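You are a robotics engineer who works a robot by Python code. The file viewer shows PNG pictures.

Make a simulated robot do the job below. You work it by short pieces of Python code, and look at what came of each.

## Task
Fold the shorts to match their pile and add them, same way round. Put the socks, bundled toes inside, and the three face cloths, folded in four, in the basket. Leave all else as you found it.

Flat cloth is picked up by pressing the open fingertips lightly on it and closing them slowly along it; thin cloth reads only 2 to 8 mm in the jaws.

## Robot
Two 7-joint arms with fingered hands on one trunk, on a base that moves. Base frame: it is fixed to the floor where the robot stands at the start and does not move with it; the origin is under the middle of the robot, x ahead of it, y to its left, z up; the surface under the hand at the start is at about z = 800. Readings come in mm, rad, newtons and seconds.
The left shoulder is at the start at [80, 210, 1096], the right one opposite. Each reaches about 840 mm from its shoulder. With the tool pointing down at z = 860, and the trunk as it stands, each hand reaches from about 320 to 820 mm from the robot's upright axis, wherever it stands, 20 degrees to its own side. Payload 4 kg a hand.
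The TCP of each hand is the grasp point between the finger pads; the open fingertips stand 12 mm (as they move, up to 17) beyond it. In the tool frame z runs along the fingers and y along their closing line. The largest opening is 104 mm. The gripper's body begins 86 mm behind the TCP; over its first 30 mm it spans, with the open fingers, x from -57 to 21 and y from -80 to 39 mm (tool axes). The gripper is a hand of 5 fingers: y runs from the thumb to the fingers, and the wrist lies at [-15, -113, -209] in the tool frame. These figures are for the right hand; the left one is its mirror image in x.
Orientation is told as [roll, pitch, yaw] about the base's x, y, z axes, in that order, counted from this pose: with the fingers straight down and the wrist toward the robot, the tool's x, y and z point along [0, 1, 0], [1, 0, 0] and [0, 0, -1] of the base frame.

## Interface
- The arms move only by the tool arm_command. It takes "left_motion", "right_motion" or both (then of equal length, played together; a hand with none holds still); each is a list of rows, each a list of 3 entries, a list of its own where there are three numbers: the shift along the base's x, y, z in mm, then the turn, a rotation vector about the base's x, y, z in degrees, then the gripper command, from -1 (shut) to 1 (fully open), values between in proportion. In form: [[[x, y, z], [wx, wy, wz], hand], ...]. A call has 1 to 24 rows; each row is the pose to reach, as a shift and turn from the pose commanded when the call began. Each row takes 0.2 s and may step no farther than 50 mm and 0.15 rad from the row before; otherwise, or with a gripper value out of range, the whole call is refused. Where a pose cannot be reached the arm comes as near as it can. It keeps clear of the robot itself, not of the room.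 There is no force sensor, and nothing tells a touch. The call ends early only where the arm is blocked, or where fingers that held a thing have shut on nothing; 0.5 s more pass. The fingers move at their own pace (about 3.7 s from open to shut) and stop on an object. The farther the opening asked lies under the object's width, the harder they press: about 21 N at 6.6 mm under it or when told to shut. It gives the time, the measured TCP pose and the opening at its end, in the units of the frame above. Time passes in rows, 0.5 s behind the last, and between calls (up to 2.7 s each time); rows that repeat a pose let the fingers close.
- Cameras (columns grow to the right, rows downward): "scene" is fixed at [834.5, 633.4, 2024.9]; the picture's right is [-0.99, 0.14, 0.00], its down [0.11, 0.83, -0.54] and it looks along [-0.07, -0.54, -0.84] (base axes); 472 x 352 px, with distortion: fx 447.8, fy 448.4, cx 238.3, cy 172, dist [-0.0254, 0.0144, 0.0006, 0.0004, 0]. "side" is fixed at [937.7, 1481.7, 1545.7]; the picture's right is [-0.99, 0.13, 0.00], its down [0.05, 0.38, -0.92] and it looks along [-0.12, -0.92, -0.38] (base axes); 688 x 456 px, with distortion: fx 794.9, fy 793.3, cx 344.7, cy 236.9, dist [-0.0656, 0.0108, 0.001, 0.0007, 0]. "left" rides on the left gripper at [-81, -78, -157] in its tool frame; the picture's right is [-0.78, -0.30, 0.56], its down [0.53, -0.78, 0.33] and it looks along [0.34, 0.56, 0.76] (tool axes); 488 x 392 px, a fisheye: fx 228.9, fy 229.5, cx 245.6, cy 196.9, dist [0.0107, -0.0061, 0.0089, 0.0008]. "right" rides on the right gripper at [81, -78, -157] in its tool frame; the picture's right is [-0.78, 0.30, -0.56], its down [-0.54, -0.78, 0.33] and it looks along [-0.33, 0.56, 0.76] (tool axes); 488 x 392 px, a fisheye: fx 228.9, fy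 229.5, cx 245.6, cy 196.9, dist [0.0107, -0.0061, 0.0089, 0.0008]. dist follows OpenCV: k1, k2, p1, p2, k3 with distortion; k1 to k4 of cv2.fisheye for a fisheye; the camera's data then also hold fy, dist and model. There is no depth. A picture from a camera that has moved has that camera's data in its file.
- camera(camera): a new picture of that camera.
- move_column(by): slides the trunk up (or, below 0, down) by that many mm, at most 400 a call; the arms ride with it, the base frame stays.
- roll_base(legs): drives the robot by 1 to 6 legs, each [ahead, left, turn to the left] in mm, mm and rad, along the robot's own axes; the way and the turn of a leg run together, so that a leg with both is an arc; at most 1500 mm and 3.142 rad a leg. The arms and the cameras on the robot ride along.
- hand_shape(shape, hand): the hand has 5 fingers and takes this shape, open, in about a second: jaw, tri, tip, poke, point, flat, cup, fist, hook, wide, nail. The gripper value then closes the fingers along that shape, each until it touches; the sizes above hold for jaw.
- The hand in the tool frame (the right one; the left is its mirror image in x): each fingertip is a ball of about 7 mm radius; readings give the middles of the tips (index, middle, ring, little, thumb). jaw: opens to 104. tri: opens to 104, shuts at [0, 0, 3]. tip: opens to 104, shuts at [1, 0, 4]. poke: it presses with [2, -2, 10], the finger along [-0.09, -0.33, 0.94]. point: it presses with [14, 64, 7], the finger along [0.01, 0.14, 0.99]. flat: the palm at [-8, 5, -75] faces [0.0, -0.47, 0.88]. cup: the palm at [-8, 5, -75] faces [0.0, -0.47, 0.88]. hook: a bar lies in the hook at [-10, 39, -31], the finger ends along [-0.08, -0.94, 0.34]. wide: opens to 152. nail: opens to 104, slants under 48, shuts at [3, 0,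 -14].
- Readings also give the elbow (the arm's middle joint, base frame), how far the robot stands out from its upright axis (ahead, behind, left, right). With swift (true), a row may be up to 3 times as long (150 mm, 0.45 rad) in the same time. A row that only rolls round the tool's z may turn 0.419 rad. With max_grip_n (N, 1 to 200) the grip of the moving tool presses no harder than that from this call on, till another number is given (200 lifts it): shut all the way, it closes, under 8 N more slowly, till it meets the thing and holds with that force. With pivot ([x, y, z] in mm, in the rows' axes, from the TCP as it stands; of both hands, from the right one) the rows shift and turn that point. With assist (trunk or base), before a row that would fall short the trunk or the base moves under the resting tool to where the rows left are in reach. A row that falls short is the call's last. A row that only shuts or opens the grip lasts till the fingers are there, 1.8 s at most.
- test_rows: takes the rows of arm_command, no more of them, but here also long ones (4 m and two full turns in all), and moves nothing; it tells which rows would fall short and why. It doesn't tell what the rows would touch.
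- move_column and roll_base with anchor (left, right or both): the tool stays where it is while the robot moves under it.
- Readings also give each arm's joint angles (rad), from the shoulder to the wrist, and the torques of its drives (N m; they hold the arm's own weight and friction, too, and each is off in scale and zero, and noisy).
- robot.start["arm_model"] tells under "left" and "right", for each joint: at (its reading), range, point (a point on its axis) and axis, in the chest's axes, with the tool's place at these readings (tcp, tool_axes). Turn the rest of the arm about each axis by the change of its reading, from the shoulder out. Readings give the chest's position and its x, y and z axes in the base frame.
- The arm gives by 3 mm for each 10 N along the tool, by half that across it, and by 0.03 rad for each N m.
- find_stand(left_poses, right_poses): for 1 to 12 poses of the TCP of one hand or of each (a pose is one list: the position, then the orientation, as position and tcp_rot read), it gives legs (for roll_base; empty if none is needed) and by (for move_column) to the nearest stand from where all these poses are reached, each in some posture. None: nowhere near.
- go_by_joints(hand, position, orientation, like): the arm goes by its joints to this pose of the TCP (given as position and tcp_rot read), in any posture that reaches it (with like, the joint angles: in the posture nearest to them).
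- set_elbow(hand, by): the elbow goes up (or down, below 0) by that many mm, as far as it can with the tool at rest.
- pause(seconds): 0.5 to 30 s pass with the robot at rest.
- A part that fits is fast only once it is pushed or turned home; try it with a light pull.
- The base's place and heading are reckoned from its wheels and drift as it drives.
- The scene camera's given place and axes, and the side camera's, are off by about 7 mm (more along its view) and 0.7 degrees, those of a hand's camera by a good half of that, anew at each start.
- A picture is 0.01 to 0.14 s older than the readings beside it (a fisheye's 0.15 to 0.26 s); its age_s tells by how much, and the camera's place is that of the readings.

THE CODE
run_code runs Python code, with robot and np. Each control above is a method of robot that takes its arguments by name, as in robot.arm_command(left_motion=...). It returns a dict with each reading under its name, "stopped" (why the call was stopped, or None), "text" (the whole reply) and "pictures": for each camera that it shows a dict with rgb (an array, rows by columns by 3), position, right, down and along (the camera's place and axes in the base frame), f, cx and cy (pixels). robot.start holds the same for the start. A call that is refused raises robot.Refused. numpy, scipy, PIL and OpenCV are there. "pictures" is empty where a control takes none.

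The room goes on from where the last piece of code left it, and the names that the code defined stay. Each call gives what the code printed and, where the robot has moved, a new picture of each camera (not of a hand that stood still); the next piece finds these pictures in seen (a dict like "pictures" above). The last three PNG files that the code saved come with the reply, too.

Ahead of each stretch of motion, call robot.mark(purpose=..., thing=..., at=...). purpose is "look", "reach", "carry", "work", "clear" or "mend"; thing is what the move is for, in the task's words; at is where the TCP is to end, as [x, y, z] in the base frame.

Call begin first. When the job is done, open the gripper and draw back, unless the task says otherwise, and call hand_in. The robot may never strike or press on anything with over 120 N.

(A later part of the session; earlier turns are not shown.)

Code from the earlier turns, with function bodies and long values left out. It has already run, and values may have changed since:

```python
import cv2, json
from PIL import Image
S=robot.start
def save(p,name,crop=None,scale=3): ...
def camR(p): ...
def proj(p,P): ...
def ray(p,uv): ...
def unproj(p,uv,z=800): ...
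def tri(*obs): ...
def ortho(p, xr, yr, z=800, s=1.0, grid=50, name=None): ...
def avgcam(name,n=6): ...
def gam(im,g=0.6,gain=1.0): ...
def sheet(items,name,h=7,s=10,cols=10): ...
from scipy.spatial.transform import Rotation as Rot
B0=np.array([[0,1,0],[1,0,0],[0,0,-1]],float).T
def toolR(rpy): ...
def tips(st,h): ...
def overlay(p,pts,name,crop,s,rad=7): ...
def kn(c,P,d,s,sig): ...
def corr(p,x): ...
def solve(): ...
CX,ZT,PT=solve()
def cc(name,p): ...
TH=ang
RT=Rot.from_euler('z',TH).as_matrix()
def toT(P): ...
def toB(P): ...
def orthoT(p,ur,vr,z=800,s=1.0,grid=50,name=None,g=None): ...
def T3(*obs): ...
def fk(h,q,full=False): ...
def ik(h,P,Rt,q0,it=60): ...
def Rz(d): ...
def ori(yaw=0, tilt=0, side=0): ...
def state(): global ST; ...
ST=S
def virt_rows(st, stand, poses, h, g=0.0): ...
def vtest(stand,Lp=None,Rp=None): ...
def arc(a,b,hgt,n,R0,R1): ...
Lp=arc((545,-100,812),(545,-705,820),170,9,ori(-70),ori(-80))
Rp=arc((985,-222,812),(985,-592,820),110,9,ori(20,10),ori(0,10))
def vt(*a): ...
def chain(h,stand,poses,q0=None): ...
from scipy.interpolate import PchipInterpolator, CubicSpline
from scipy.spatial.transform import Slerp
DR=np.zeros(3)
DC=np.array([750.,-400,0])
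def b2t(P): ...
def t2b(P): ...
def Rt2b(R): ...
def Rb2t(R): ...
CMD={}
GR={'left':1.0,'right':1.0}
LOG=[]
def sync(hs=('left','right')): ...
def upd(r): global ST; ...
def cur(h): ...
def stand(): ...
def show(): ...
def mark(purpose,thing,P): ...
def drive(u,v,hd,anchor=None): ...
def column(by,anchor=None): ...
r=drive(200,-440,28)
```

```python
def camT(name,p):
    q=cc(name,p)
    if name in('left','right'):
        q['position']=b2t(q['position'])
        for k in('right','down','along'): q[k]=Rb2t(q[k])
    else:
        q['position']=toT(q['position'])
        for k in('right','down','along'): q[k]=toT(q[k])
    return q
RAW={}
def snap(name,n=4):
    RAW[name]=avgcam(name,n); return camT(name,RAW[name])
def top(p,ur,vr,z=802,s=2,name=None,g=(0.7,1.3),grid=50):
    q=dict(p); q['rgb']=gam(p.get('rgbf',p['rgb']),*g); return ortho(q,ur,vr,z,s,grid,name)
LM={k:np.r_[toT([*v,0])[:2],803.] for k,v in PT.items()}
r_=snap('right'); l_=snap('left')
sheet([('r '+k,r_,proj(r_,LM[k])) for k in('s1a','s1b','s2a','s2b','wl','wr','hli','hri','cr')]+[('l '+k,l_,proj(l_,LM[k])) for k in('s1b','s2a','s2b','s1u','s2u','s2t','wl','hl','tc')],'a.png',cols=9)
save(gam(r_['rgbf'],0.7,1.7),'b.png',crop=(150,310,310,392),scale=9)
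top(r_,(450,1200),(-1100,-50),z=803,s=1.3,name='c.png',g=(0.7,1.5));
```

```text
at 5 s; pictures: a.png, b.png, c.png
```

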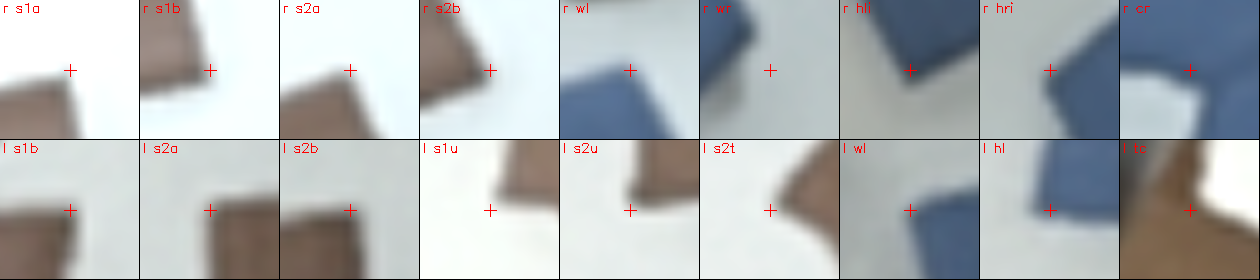

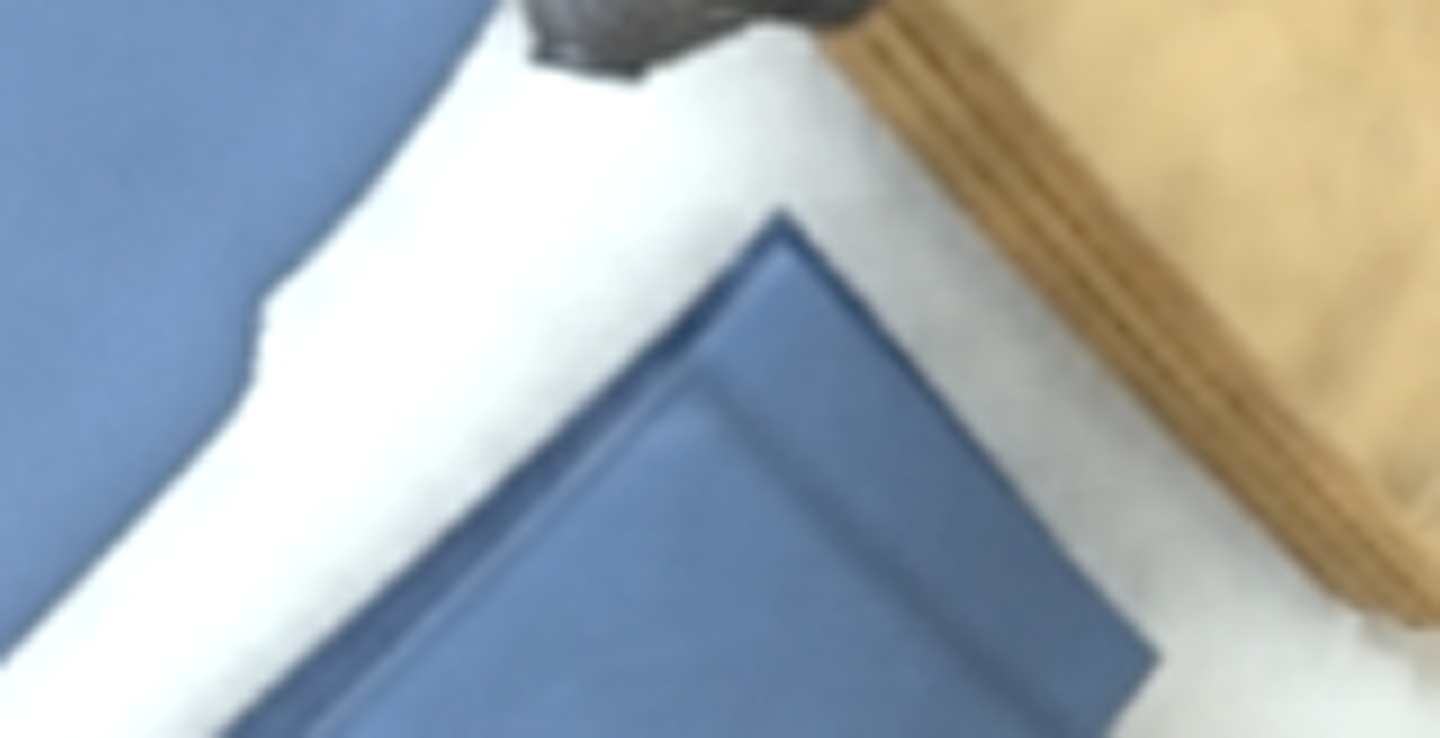

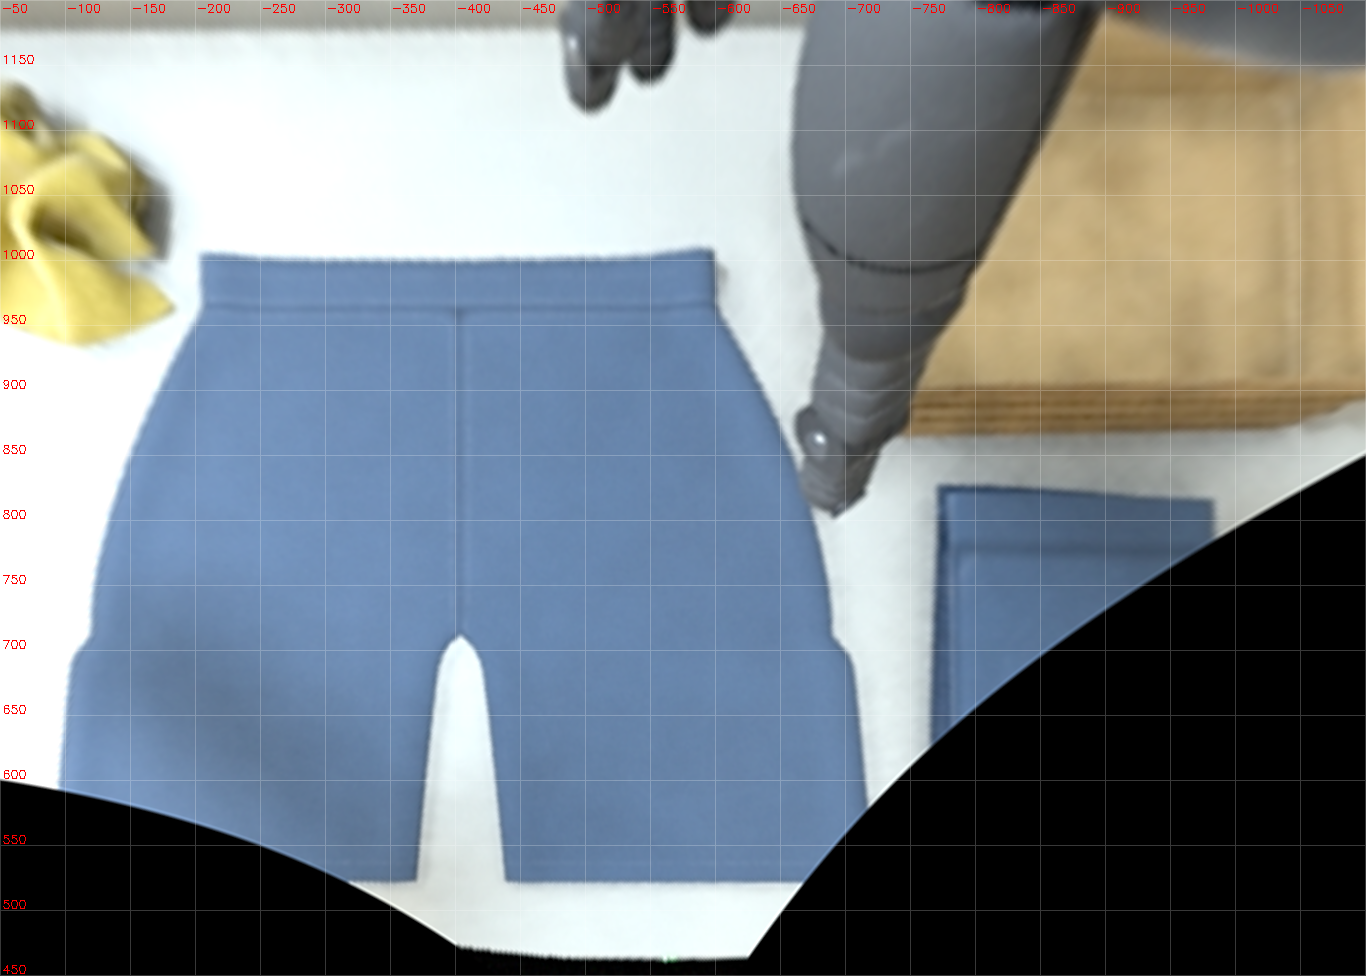

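```python
def G(o): return float(np.clip(o/52.-1,-1,1))
def plan(L=None,R=None,v=170,w=28,n=None,ease=True):
    # waypoints (P, Rmat or None, opening or None) in table axes; both hands share the knots
    W={}
    for h,ws in(('left',L),('right',R)):
        if ws is None: continue
        P,Rm=cur(h); out=[(P,Rm,GR[h])]
        for x in ws:
            x=list(x)+[None]*(3-len(x))
            out.append((out[-1][0] if x[0] is None else np.array(x[0],float),out[-1][1] if x[1] is None else x[1],out[-1][2] if x[2] is None else G(x[2])))
        W[h]=out
    K=len(next(iter(W.values()))); d=[]
    for i in range(1,K):
        d.append(max(0.05,max(max(np.linalg.norm(o[i][0]-o[i-1][0])/v,np.degrees(Rot.from_matrix(o[i][1]@o[i-1][1].T).magnitude())/w) for o in W.values())))
    t=np.r_[0,np.cumsum(d)]; N=n or max(1,int(np.ceil(t[-1]/0.2))+(1 if ease else 0))
    while True:
        s=np.arange(1,N+1)/N
        if ease and N>2:
            wv=np.ones(N); wv[0]=.55; wv[-1]=.4
            if N>5: wv[-2]=.8
            s=np.cumsum(wv)/wv.sum()
        tt=np.minimum(s*t[-1],t[-1]); out={}; ok=True
        for h,o in W.items():
            Ps=PchipInterpolator(t,[x[0] for x in o])(tt); Rs=Slerp(t,Rot.from_matrix([x[1] for x in o]))(tt).as_matrix(); gs=np.interp(tt,t,[x[2] for x in o])
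            out[h]=list(zip(Ps,Rs,gs)); pp=[o[0]]+out[h]
            for a,b in zip(pp,pp[1:]):
                if np.linalg.norm(a[0]-b[0])>48.5 or Rot.from_matrix(b[1]@a[1].T).magnitude()>0.145: ok=False
        if ok: return out
        N+=1
def rows_of(h,seq):
    P0,R0=CMD[h]
    return [[[float(a) for a in t2b(P)-P0],[float(a) for a in np.degrees(Rot.from_matrix(Rt2b(R)@R0.T).as_rotvec())],float(np.clip(g,-1,1))] for P,R,g in seq]
def test(pl):
    N=len(next(iter(pl.values()))); idx=sorted(set(np.linspace(0,N-1,min(N,24)).round().astype(int)))
    t=robot.test_rows(**{h+'_motion':rows_of(h,[s[i] for i in idx]) for h,s in pl.items()})['text']
    return ' | '.join(l for l in t.split('\n') if 'fingertips' not in l)
def run(pl,check=True,**kw):
    if check:
        t=test(pl)
        if 'every row is in reach' not in t: print('NOT RUN:',t); raise RuntimeError('reach')
    N=len(next(iter(pl.values()))); k=int(np.ceil(N/24)); cuts=np.linspace(0,N,k+1).round().astype(int)
    for a,b in zip(cuts,cuts[1:]):
        r=robot.arm_command(**{h+'_motion':rows_of(h,s[a:b]) for h,s in pl.items()},**kw); upd(r); bad=bool(r['stopped'])
        for h,s in pl.items():
            CMD[h]=(t2b(s[b-1][0]),Rt2b(s[b-1][1])); GR[h]=s[b-1][2]
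            if np.linalg.norm(CMD[h][0]-r[h+'_position'])>12: bad=True
        if bad:
            print(r['text']); sync(list(pl)); raise RuntimeError('stopped')
    return r
def move(L=None,R=None,v=170,w=28,n=None,ease=True,check=True,**kw): return run(plan(L,R,v,w,n,ease),check,**kw)
DR[:]=[1.0,0.0,0]
sync()
mark('reach','shorts',(505,-125,880))
r=move(L=[((505,-125,880),ori(-68),54)],R=[((905,-260,900),ori(45),54)],w=32); show()
print(r['left_fingertips'],r['right_fingertips'])
```

```text
left tcp [ 504.4 -125.5  881.1] err [-0.6 -0.5  1.1] open 54.1 elbow [ 246. -123.  925.] q [ 0.38  0.47 -0.35  1.65  0.91 -2.02 -1.29] tq [1.51 8.62 1.18 4.23 0.7  0.14 0.31]
right tcp [ 904.8 -261.1  900.1] err [-0.2 -1.1  0.1] open 55.1 elbow [ 644. -585. 1087.] q [ 0.39  1.21 -1.15  0.83  0.99 -0.98  0.05] tq [ 0.05 15.68  3.67  3.27  0.14  0.99  0.08]
stand [ 199.2 -438.5   27.1 1200.3] t 9.5
[[-6.0, 34.2, 4.2], [11.2, 34.3, 4.2], [27.5, 35.1, 0.1], [42.2, 35.6, -11.8], [0.3, -35.8, 2.4]] [[5.6, 34.4, 4.3], [-11.3, 34.9, 3.1], [-26.5, 34.9, -0.2], [-43.5, 37.6, -11.2], [0.3, -34.6, 3.3]]
at 10 s; pictures: scene, right, left, side
```

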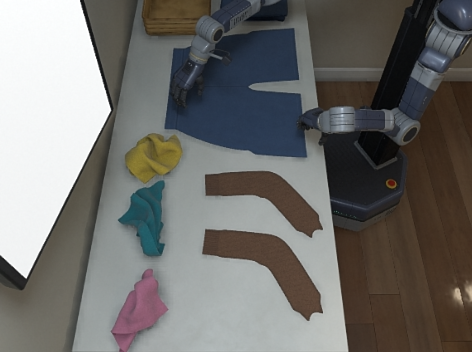

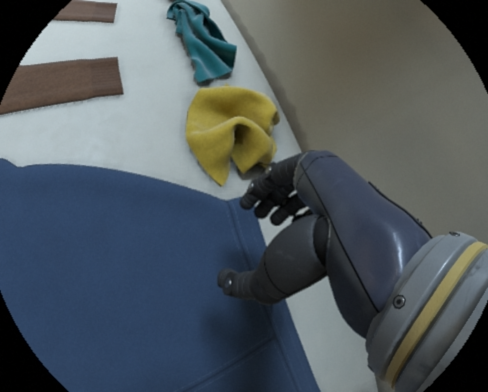

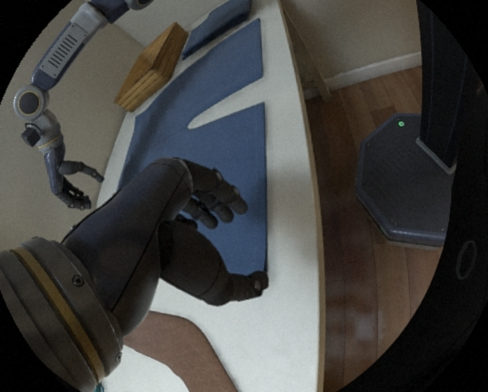

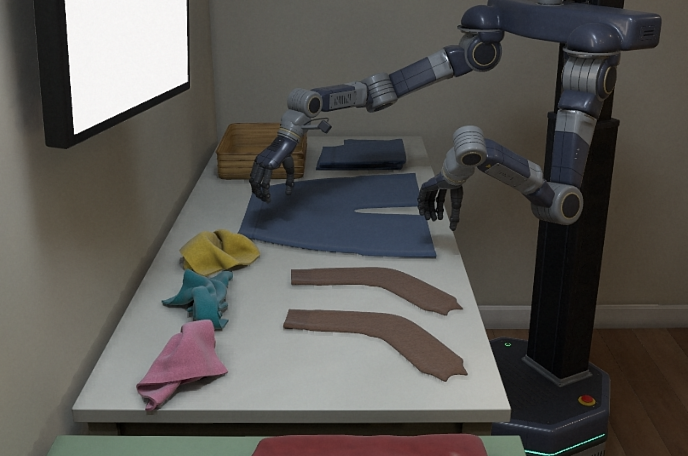

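```python
l_=snap('left'); r_=snap('right')
print(l_['position'],unproj(l_,[(326,200),(322,100),(325,350),(356,185),(330,97)],0))
save(gam(l_['rgbf'],0.55,1.3),'a.png',scale=3)
top(r_,(850,1150),(-420,0),z=806,s=3,name='b.png',g=(0.7,1.4));
for std in [(265,-430,27,1200),(280,-430,27,1200),(265,-400,27,1200),(280,-450,30,1200)]:
  for y0,y1 in((45,45),(65,65)):
    Lp=arc((545,-122,812),(545,-690,825),170,9,ori(-75),ori(-85)); Rp=arc((978,-232,812),(978,-578,825),110,9,ori(y0),ori(y1))
    print(std,y0,y1,vt(std,Lp,Rp))
```

```text
[ 397.7   -88.43 1034.8 ] [[  628.84  -495.32     0.  ]
 [  546.97 -1138.85     0.  ]
 [  664.81   206.2      0.  ]
 [  470.04  -537.84     0.  ]
 [  492.81 -1141.65     0.  ]]
(265, -430, 27, 1200) 45 45 every row is in reach
(265, -430, 27, 1200) 65 65 every row is in reach
(280, -430, 27, 1200) 45 45 every row is in reach
(280, -430, 27, 1200) 65 65 every row is in reach
(265, -400, 27, 1200) 45 45 every row is in reach
(265, -400, 27, 1200) 65 65 every row is in reach
(280, -450, 30, 1200) 45 45 every row is in reach
(280, -450, 30, 1200) 65 65 every row is in reach
at 10 s; pictures: scene, side, a.png, b.png
```

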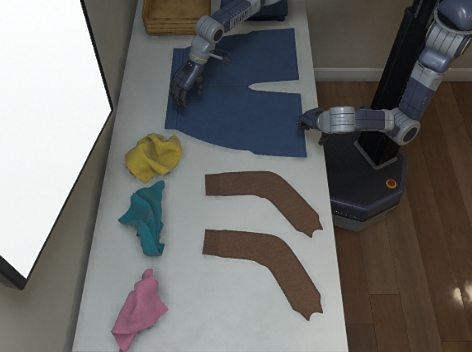

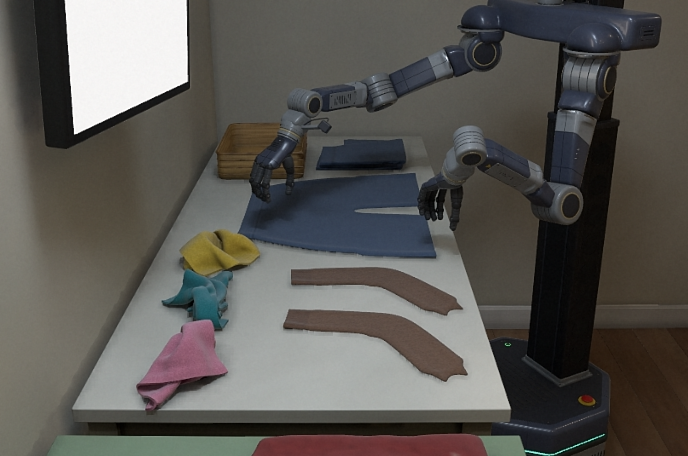

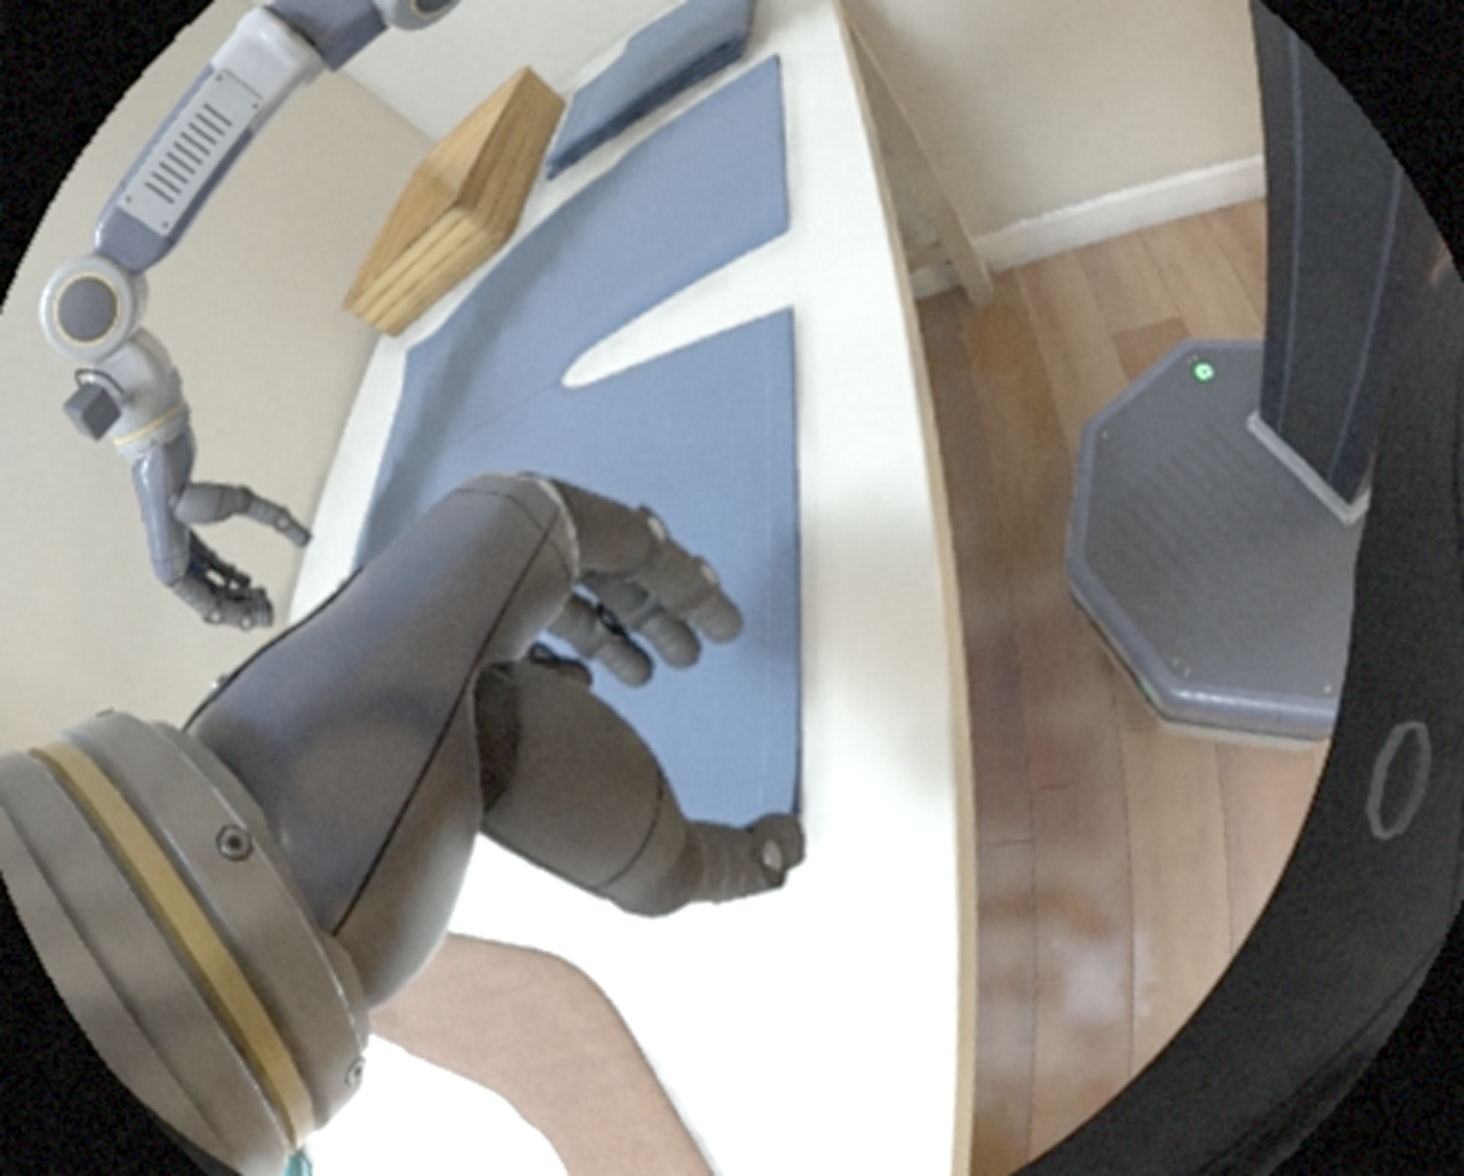

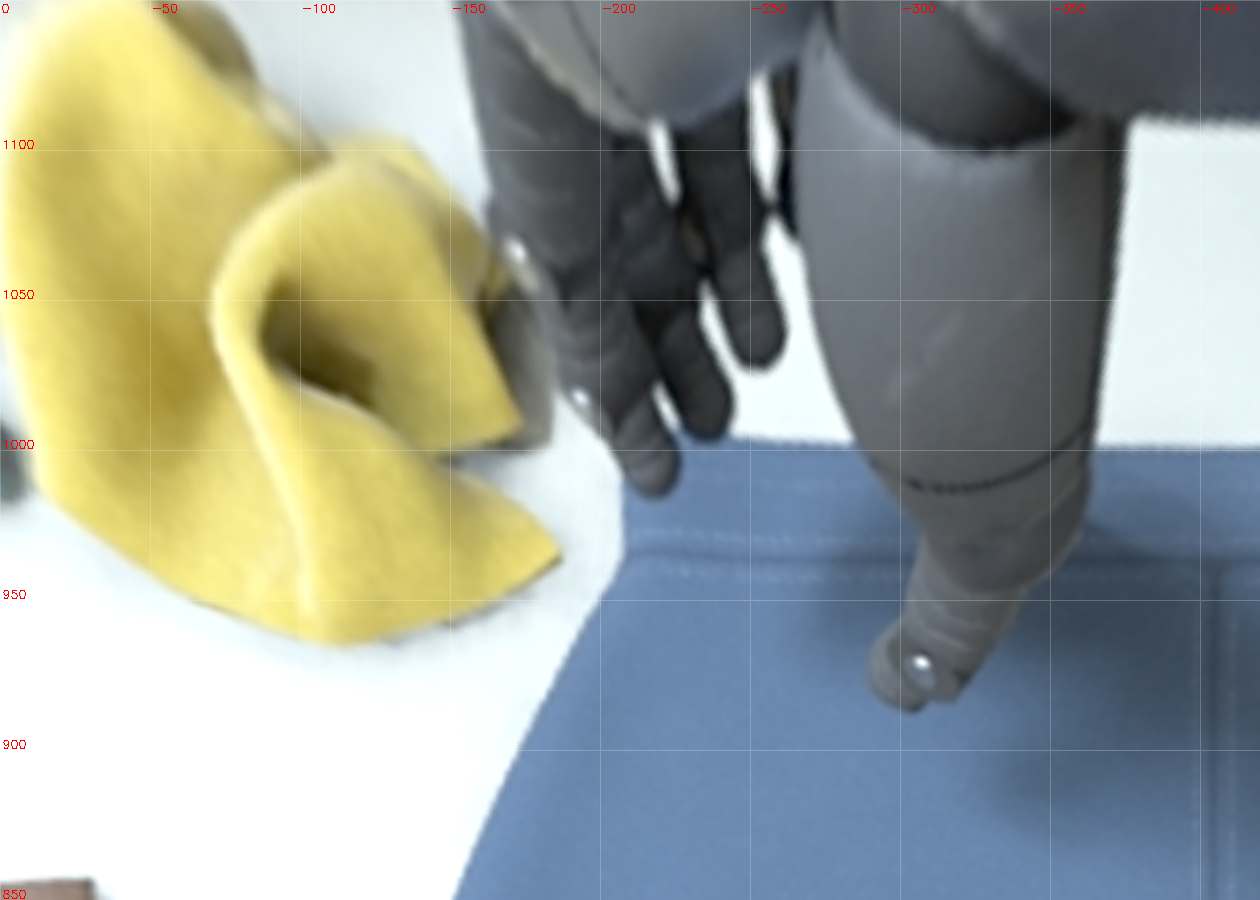

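```python
mark('reach','shorts',(547,-125,812))
drive(275,-436,27.1)
move(L=[((547,-125,835),ori(-75),54)],R=[((968,-241,835),ori(60),54)]); show()
l_=snap('left'); r_=snap('right'); sd_=snap('side'); sc_=snap('scene')
a=top(l_,(450,750),(-450,-50),z=804,s=2,g=(0.7,1.4)); b=top(r_,(800,1100),(-450,-50),z=805,s=2,g=(0.7,1.4))
Image.fromarray(np.hstack([a,b])).save('a.png')
```

```text
left tcp [ 547.  -124.6  835.3] err [0.  0.4 0.3] open 54.1 elbow [ 290. -138.  913.] q [ 0.5   0.36 -0.44  1.64  0.87 -2.02 -1.51] tq [ 1.03  7.96  0.93  4.34  0.76 -0.04  0.33]
right tcp [ 968.  -241.   834.7] err [-0.  -0.  -0.3] open 55.1 elbow [ 706. -557. 1065.] q [ 0.29  1.13 -1.07  0.61  1.19 -0.87 -0.44] tq [ 0.56 15.39  2.22  4.36  0.33  0.89  0.13]
stand [ 274.2 -439.8   27.3 1200.2] t 12.5
at 13 s; pictures: scene, right, left, side, a.png
```

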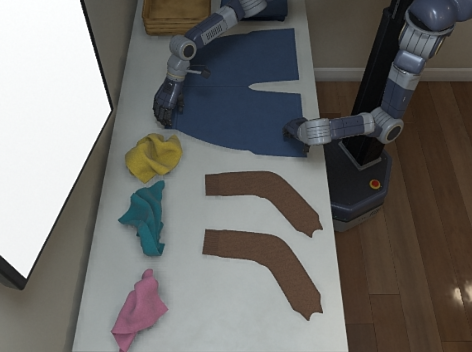

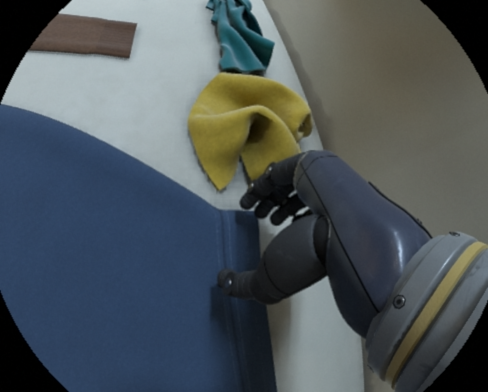

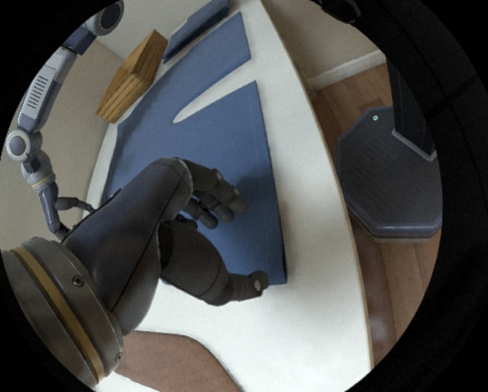

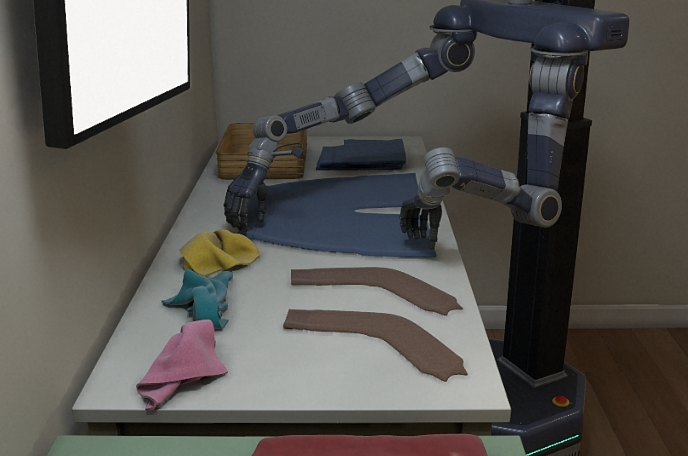

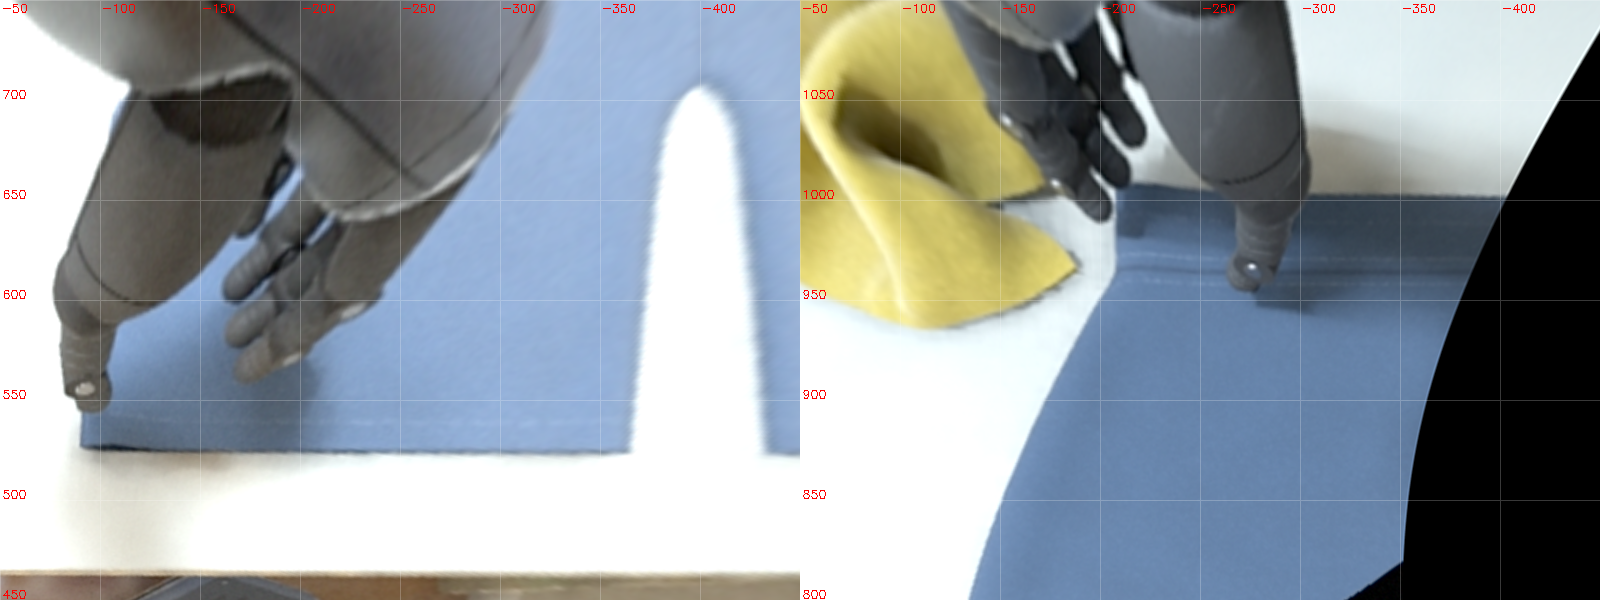

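```python
def force(h,a,b):
    q=b[h+'_joint angles']; p,R,pts,axs=fk(h,q,True); J=np.cross(axs,(p-pts)/1000)
    d=np.array(b[h+'_joint torques'])-np.array(a[h+'_joint torques'])
    return -np.linalg.lstsq(J,d,rcond=None)[0]
s0=ST
r=move(L=[((547,-126,811),)],R=[((968,-242,811),)],v=50); show()
print([force(h,s0,ST) for h in('left','right')]); print(r['left_fingertips'],r['right_fingertips'])
```

```text
left tcp [ 546.7 -126.1  813.3] err [-0.3 -0.1  2.3] open 53.8 elbow [ 284. -146.  910.] q [ 0.51  0.33 -0.45  1.6   0.84 -1.97 -1.57] tq [ 1.38  6.41  0.46  3.03  0.22 -0.16  0.25]
right tcp [ 968.1 -241.1  813.5] err [0.1 0.9 2.5] open 54.8 elbow [ 701. -550. 1058.] q [ 0.26  1.11 -1.05  0.54  1.2  -0.82 -0.5 ] tq [ 0.3  13.23  1.58  2.58  0.13  0.46 -0.05]
stand [ 274.2 -439.8   27.4 1200.4] t 13.8
[array([ 0.93, -0.66,  5.47]), array([-1.66, -0.09,  5.06])]
[[-6.0, 34.2, 4.2], [11.2, 34.3, 4.2], [27.5, 35.1, 0.1], [42.2, 35.6, -11.8], [0.3, -35.8, 2.4]] [[6.1, 34.4, 4.7], [-10.4, 34.3, 3.0], [-26.5, 34.9, -0.2], [-43.5, 37.6, -11.2], [0.3, -34.6, 3.3]]
at 14 s; pictures: scene, right, left, side
```

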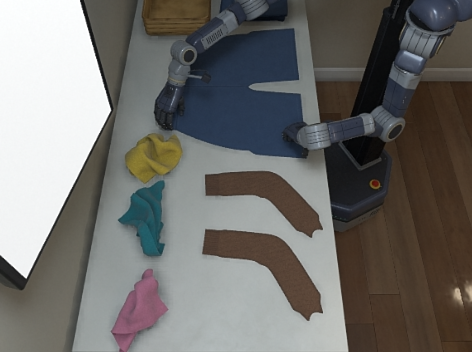

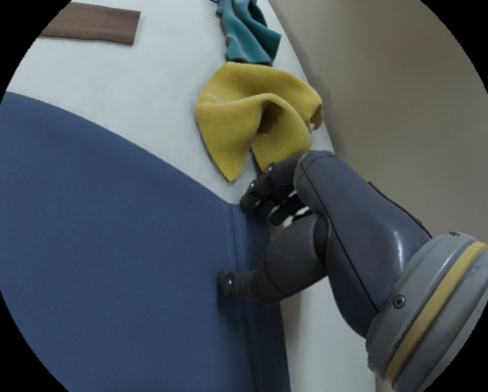

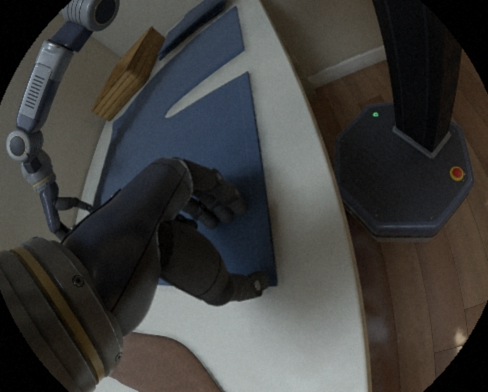

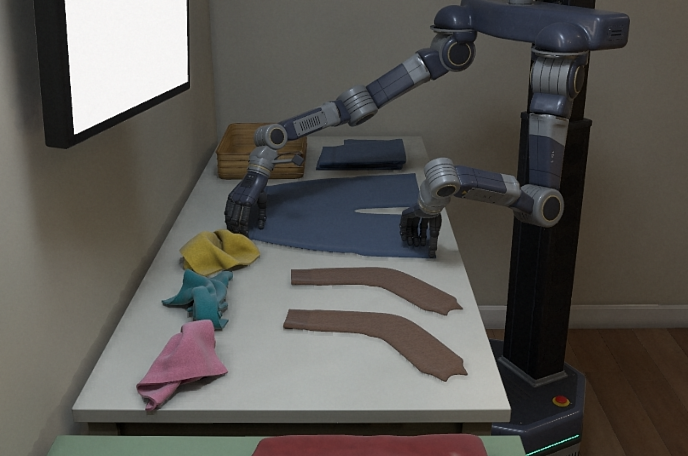

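```python
def zoomhands(name='a.png',hs=('left','right'),s=4,g=(0.6,1.4)):
    ims=[]
    for h in hs:
        p=snap(h,3); c=(150,140,340,340); ims.append(cv2.resize(gam(p['rgbf'],*g)[c[1]:c[3],c[0]:c[2]],None,fx=s,fy=s,interpolation=cv2.INTER_CUBIC))
    Image.fromarray(np.hstack(ims)).save(name)
mark('work','shorts',(547,-126,811))
r=move(L=[((547,-126,810.5),None,0)],R=[((968,-242,810.5),None,0)],n=4,ease=False); show()
print(r['left_fingertips'],r['right_fingertips']); zoomhands()
```

```text
left tcp [ 547.2 -126.2  812.7] err [ 0.2 -0.2  2.2] open 14.9 elbow [ 284. -146.  910.] q [ 0.51  0.33 -0.45  1.59  0.83 -1.97 -1.57] tq [ 1.87  6.75  0.68  3.73 -0.05 -0.14  0.29]
right tcp [ 968.5 -241.8  812.3] err [0.5 0.2 1.8] open 10.2 elbow [ 701. -550. 1058.] q [ 0.26  1.11 -1.05  0.54  1.2  -0.82 -0.5 ] tq [ 0.24 13.4   1.52  3.01  0.25  0.2   0.09]
stand [ 274.2 -439.8   27.3 1200.3] t 15.7
[[-5.5, 14.1, 3.2], [11.1, 14.0, 2.9], [26.8, 11.5, 1.2], [42.8, 11.6, -12.5], [-0.9, -1.6, -2.0]] [[5.2, 7.9, 2.5], [-10.0, 6.6, 0.8], [-26.7, 7.8, -0.3], [-42.4, 10.5, -12.3], [1.4, 2.3, -3.4]]
at 16 s; pictures: scene, right, left, side, a.png
```

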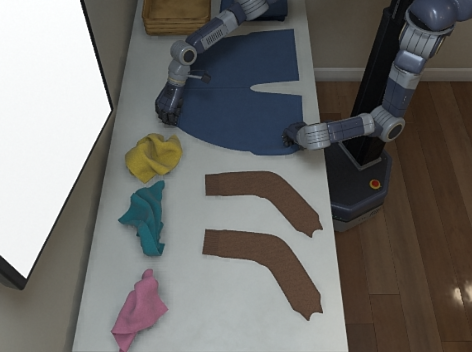

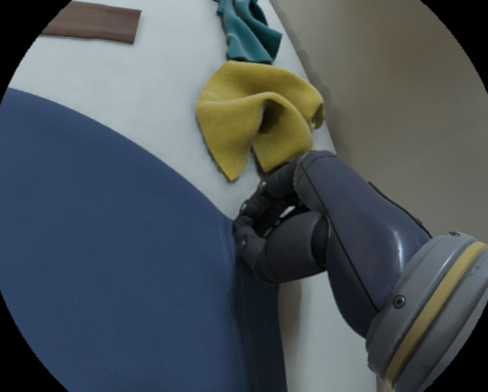

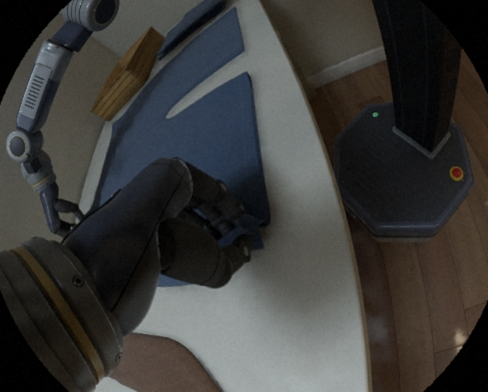

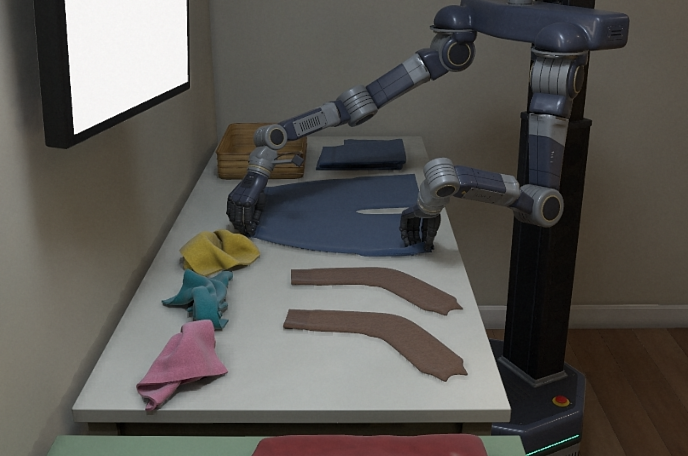

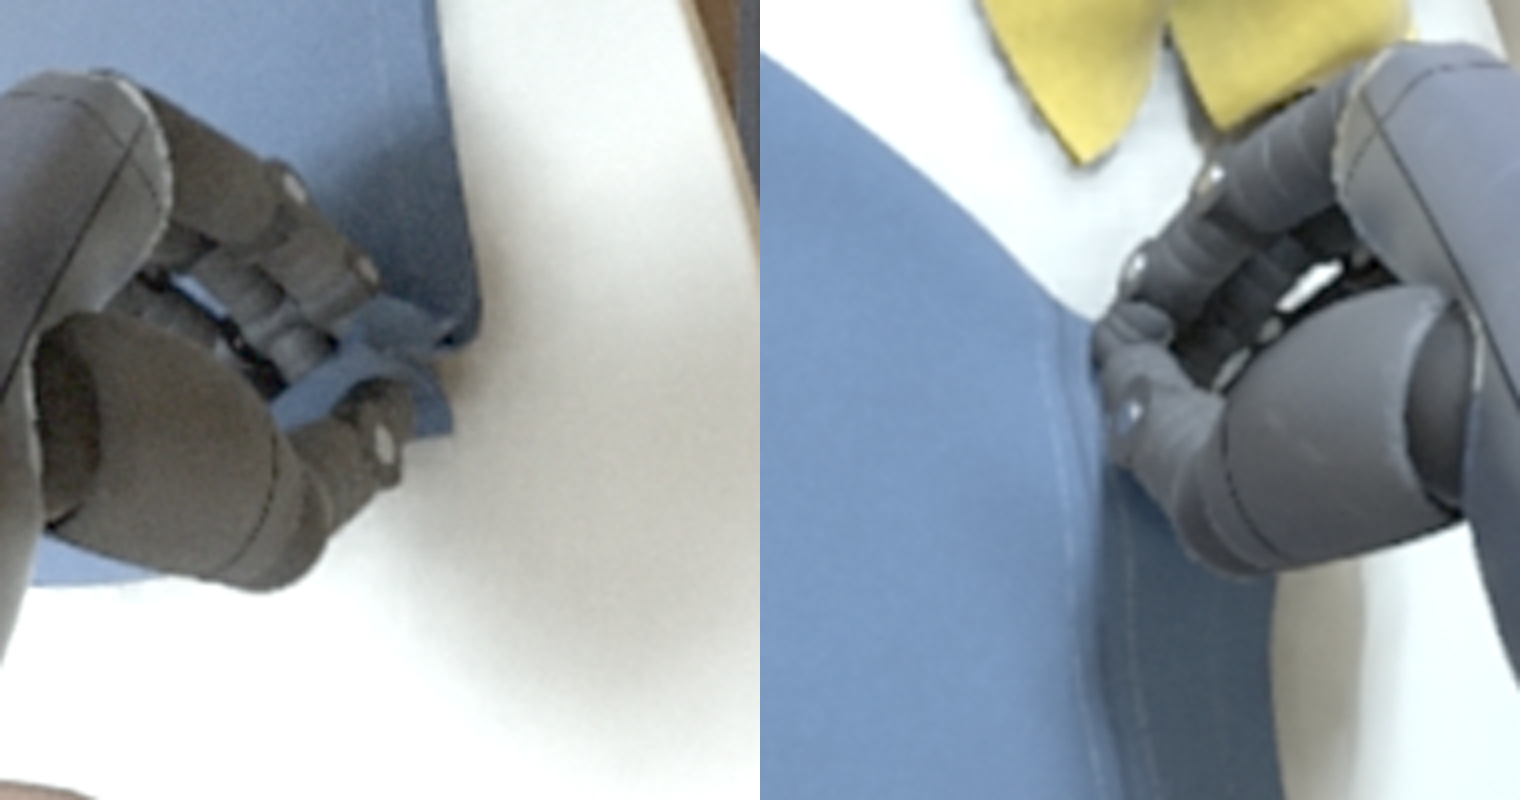

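```python
upd(robot.pause(seconds=0.5)); show(); print(ST['left_fingertips'],ST['right_fingertips'])
l_=snap('left'); r_=snap('right'); sd_=snap('side'); sc_=snap('scene')
a=top(sc_,(450,1100),(-780,0),z=804,s=1.2); b=top(r_,(800,1100),(-450,-100),z=805,s=2.6,g=(0.7,1.4))
Image.fromarray(np.hstack([a,b[:780]])).save('a.png')
save(gam(sd_['rgbf'],0.6,1.4),'b.png',crop=(205,165,330,260),scale=10)
```

```text
left tcp [ 547.7 -126.5  813. ] err [ 0.7 -0.5  2.5] open 12.2 elbow [ 284. -146.  910.] q [ 0.5   0.33 -0.45  1.59  0.84 -1.96 -1.57] tq [ 1.81  5.97  0.78  3.16 -0.23 -0.35  0.29]
right tcp [ 968.4 -241.9  813. ] err [0.4 0.1 2.5] open 5.0 elbow [ 701. -550. 1058.] q [ 0.26  1.11 -1.05  0.54  1.2  -0.82 -0.5 ] tq [ 0.73 12.82  1.11  3.09  0.01  0.49  0.07]
stand [ 274.2 -439.8   27.3 1200.3] t 16.2
[[-6.1, 12.2, 3.1], [10.9, 11.8, 3.2], [27.5, 9.4, 0.4], [43.9, 10.2, -11.4], [-1.6, -2.2, -0.9]] [[7.9, 7.1, 3.2], [-11.2, 5.3, 1.9], [-27.2, 3.9, 1.6], [-43.2, 6.8, -11.8], [1.0, -0.6, -1.6]]
at 16 s; pictures: scene, right, left, side, a.png, b.png
```

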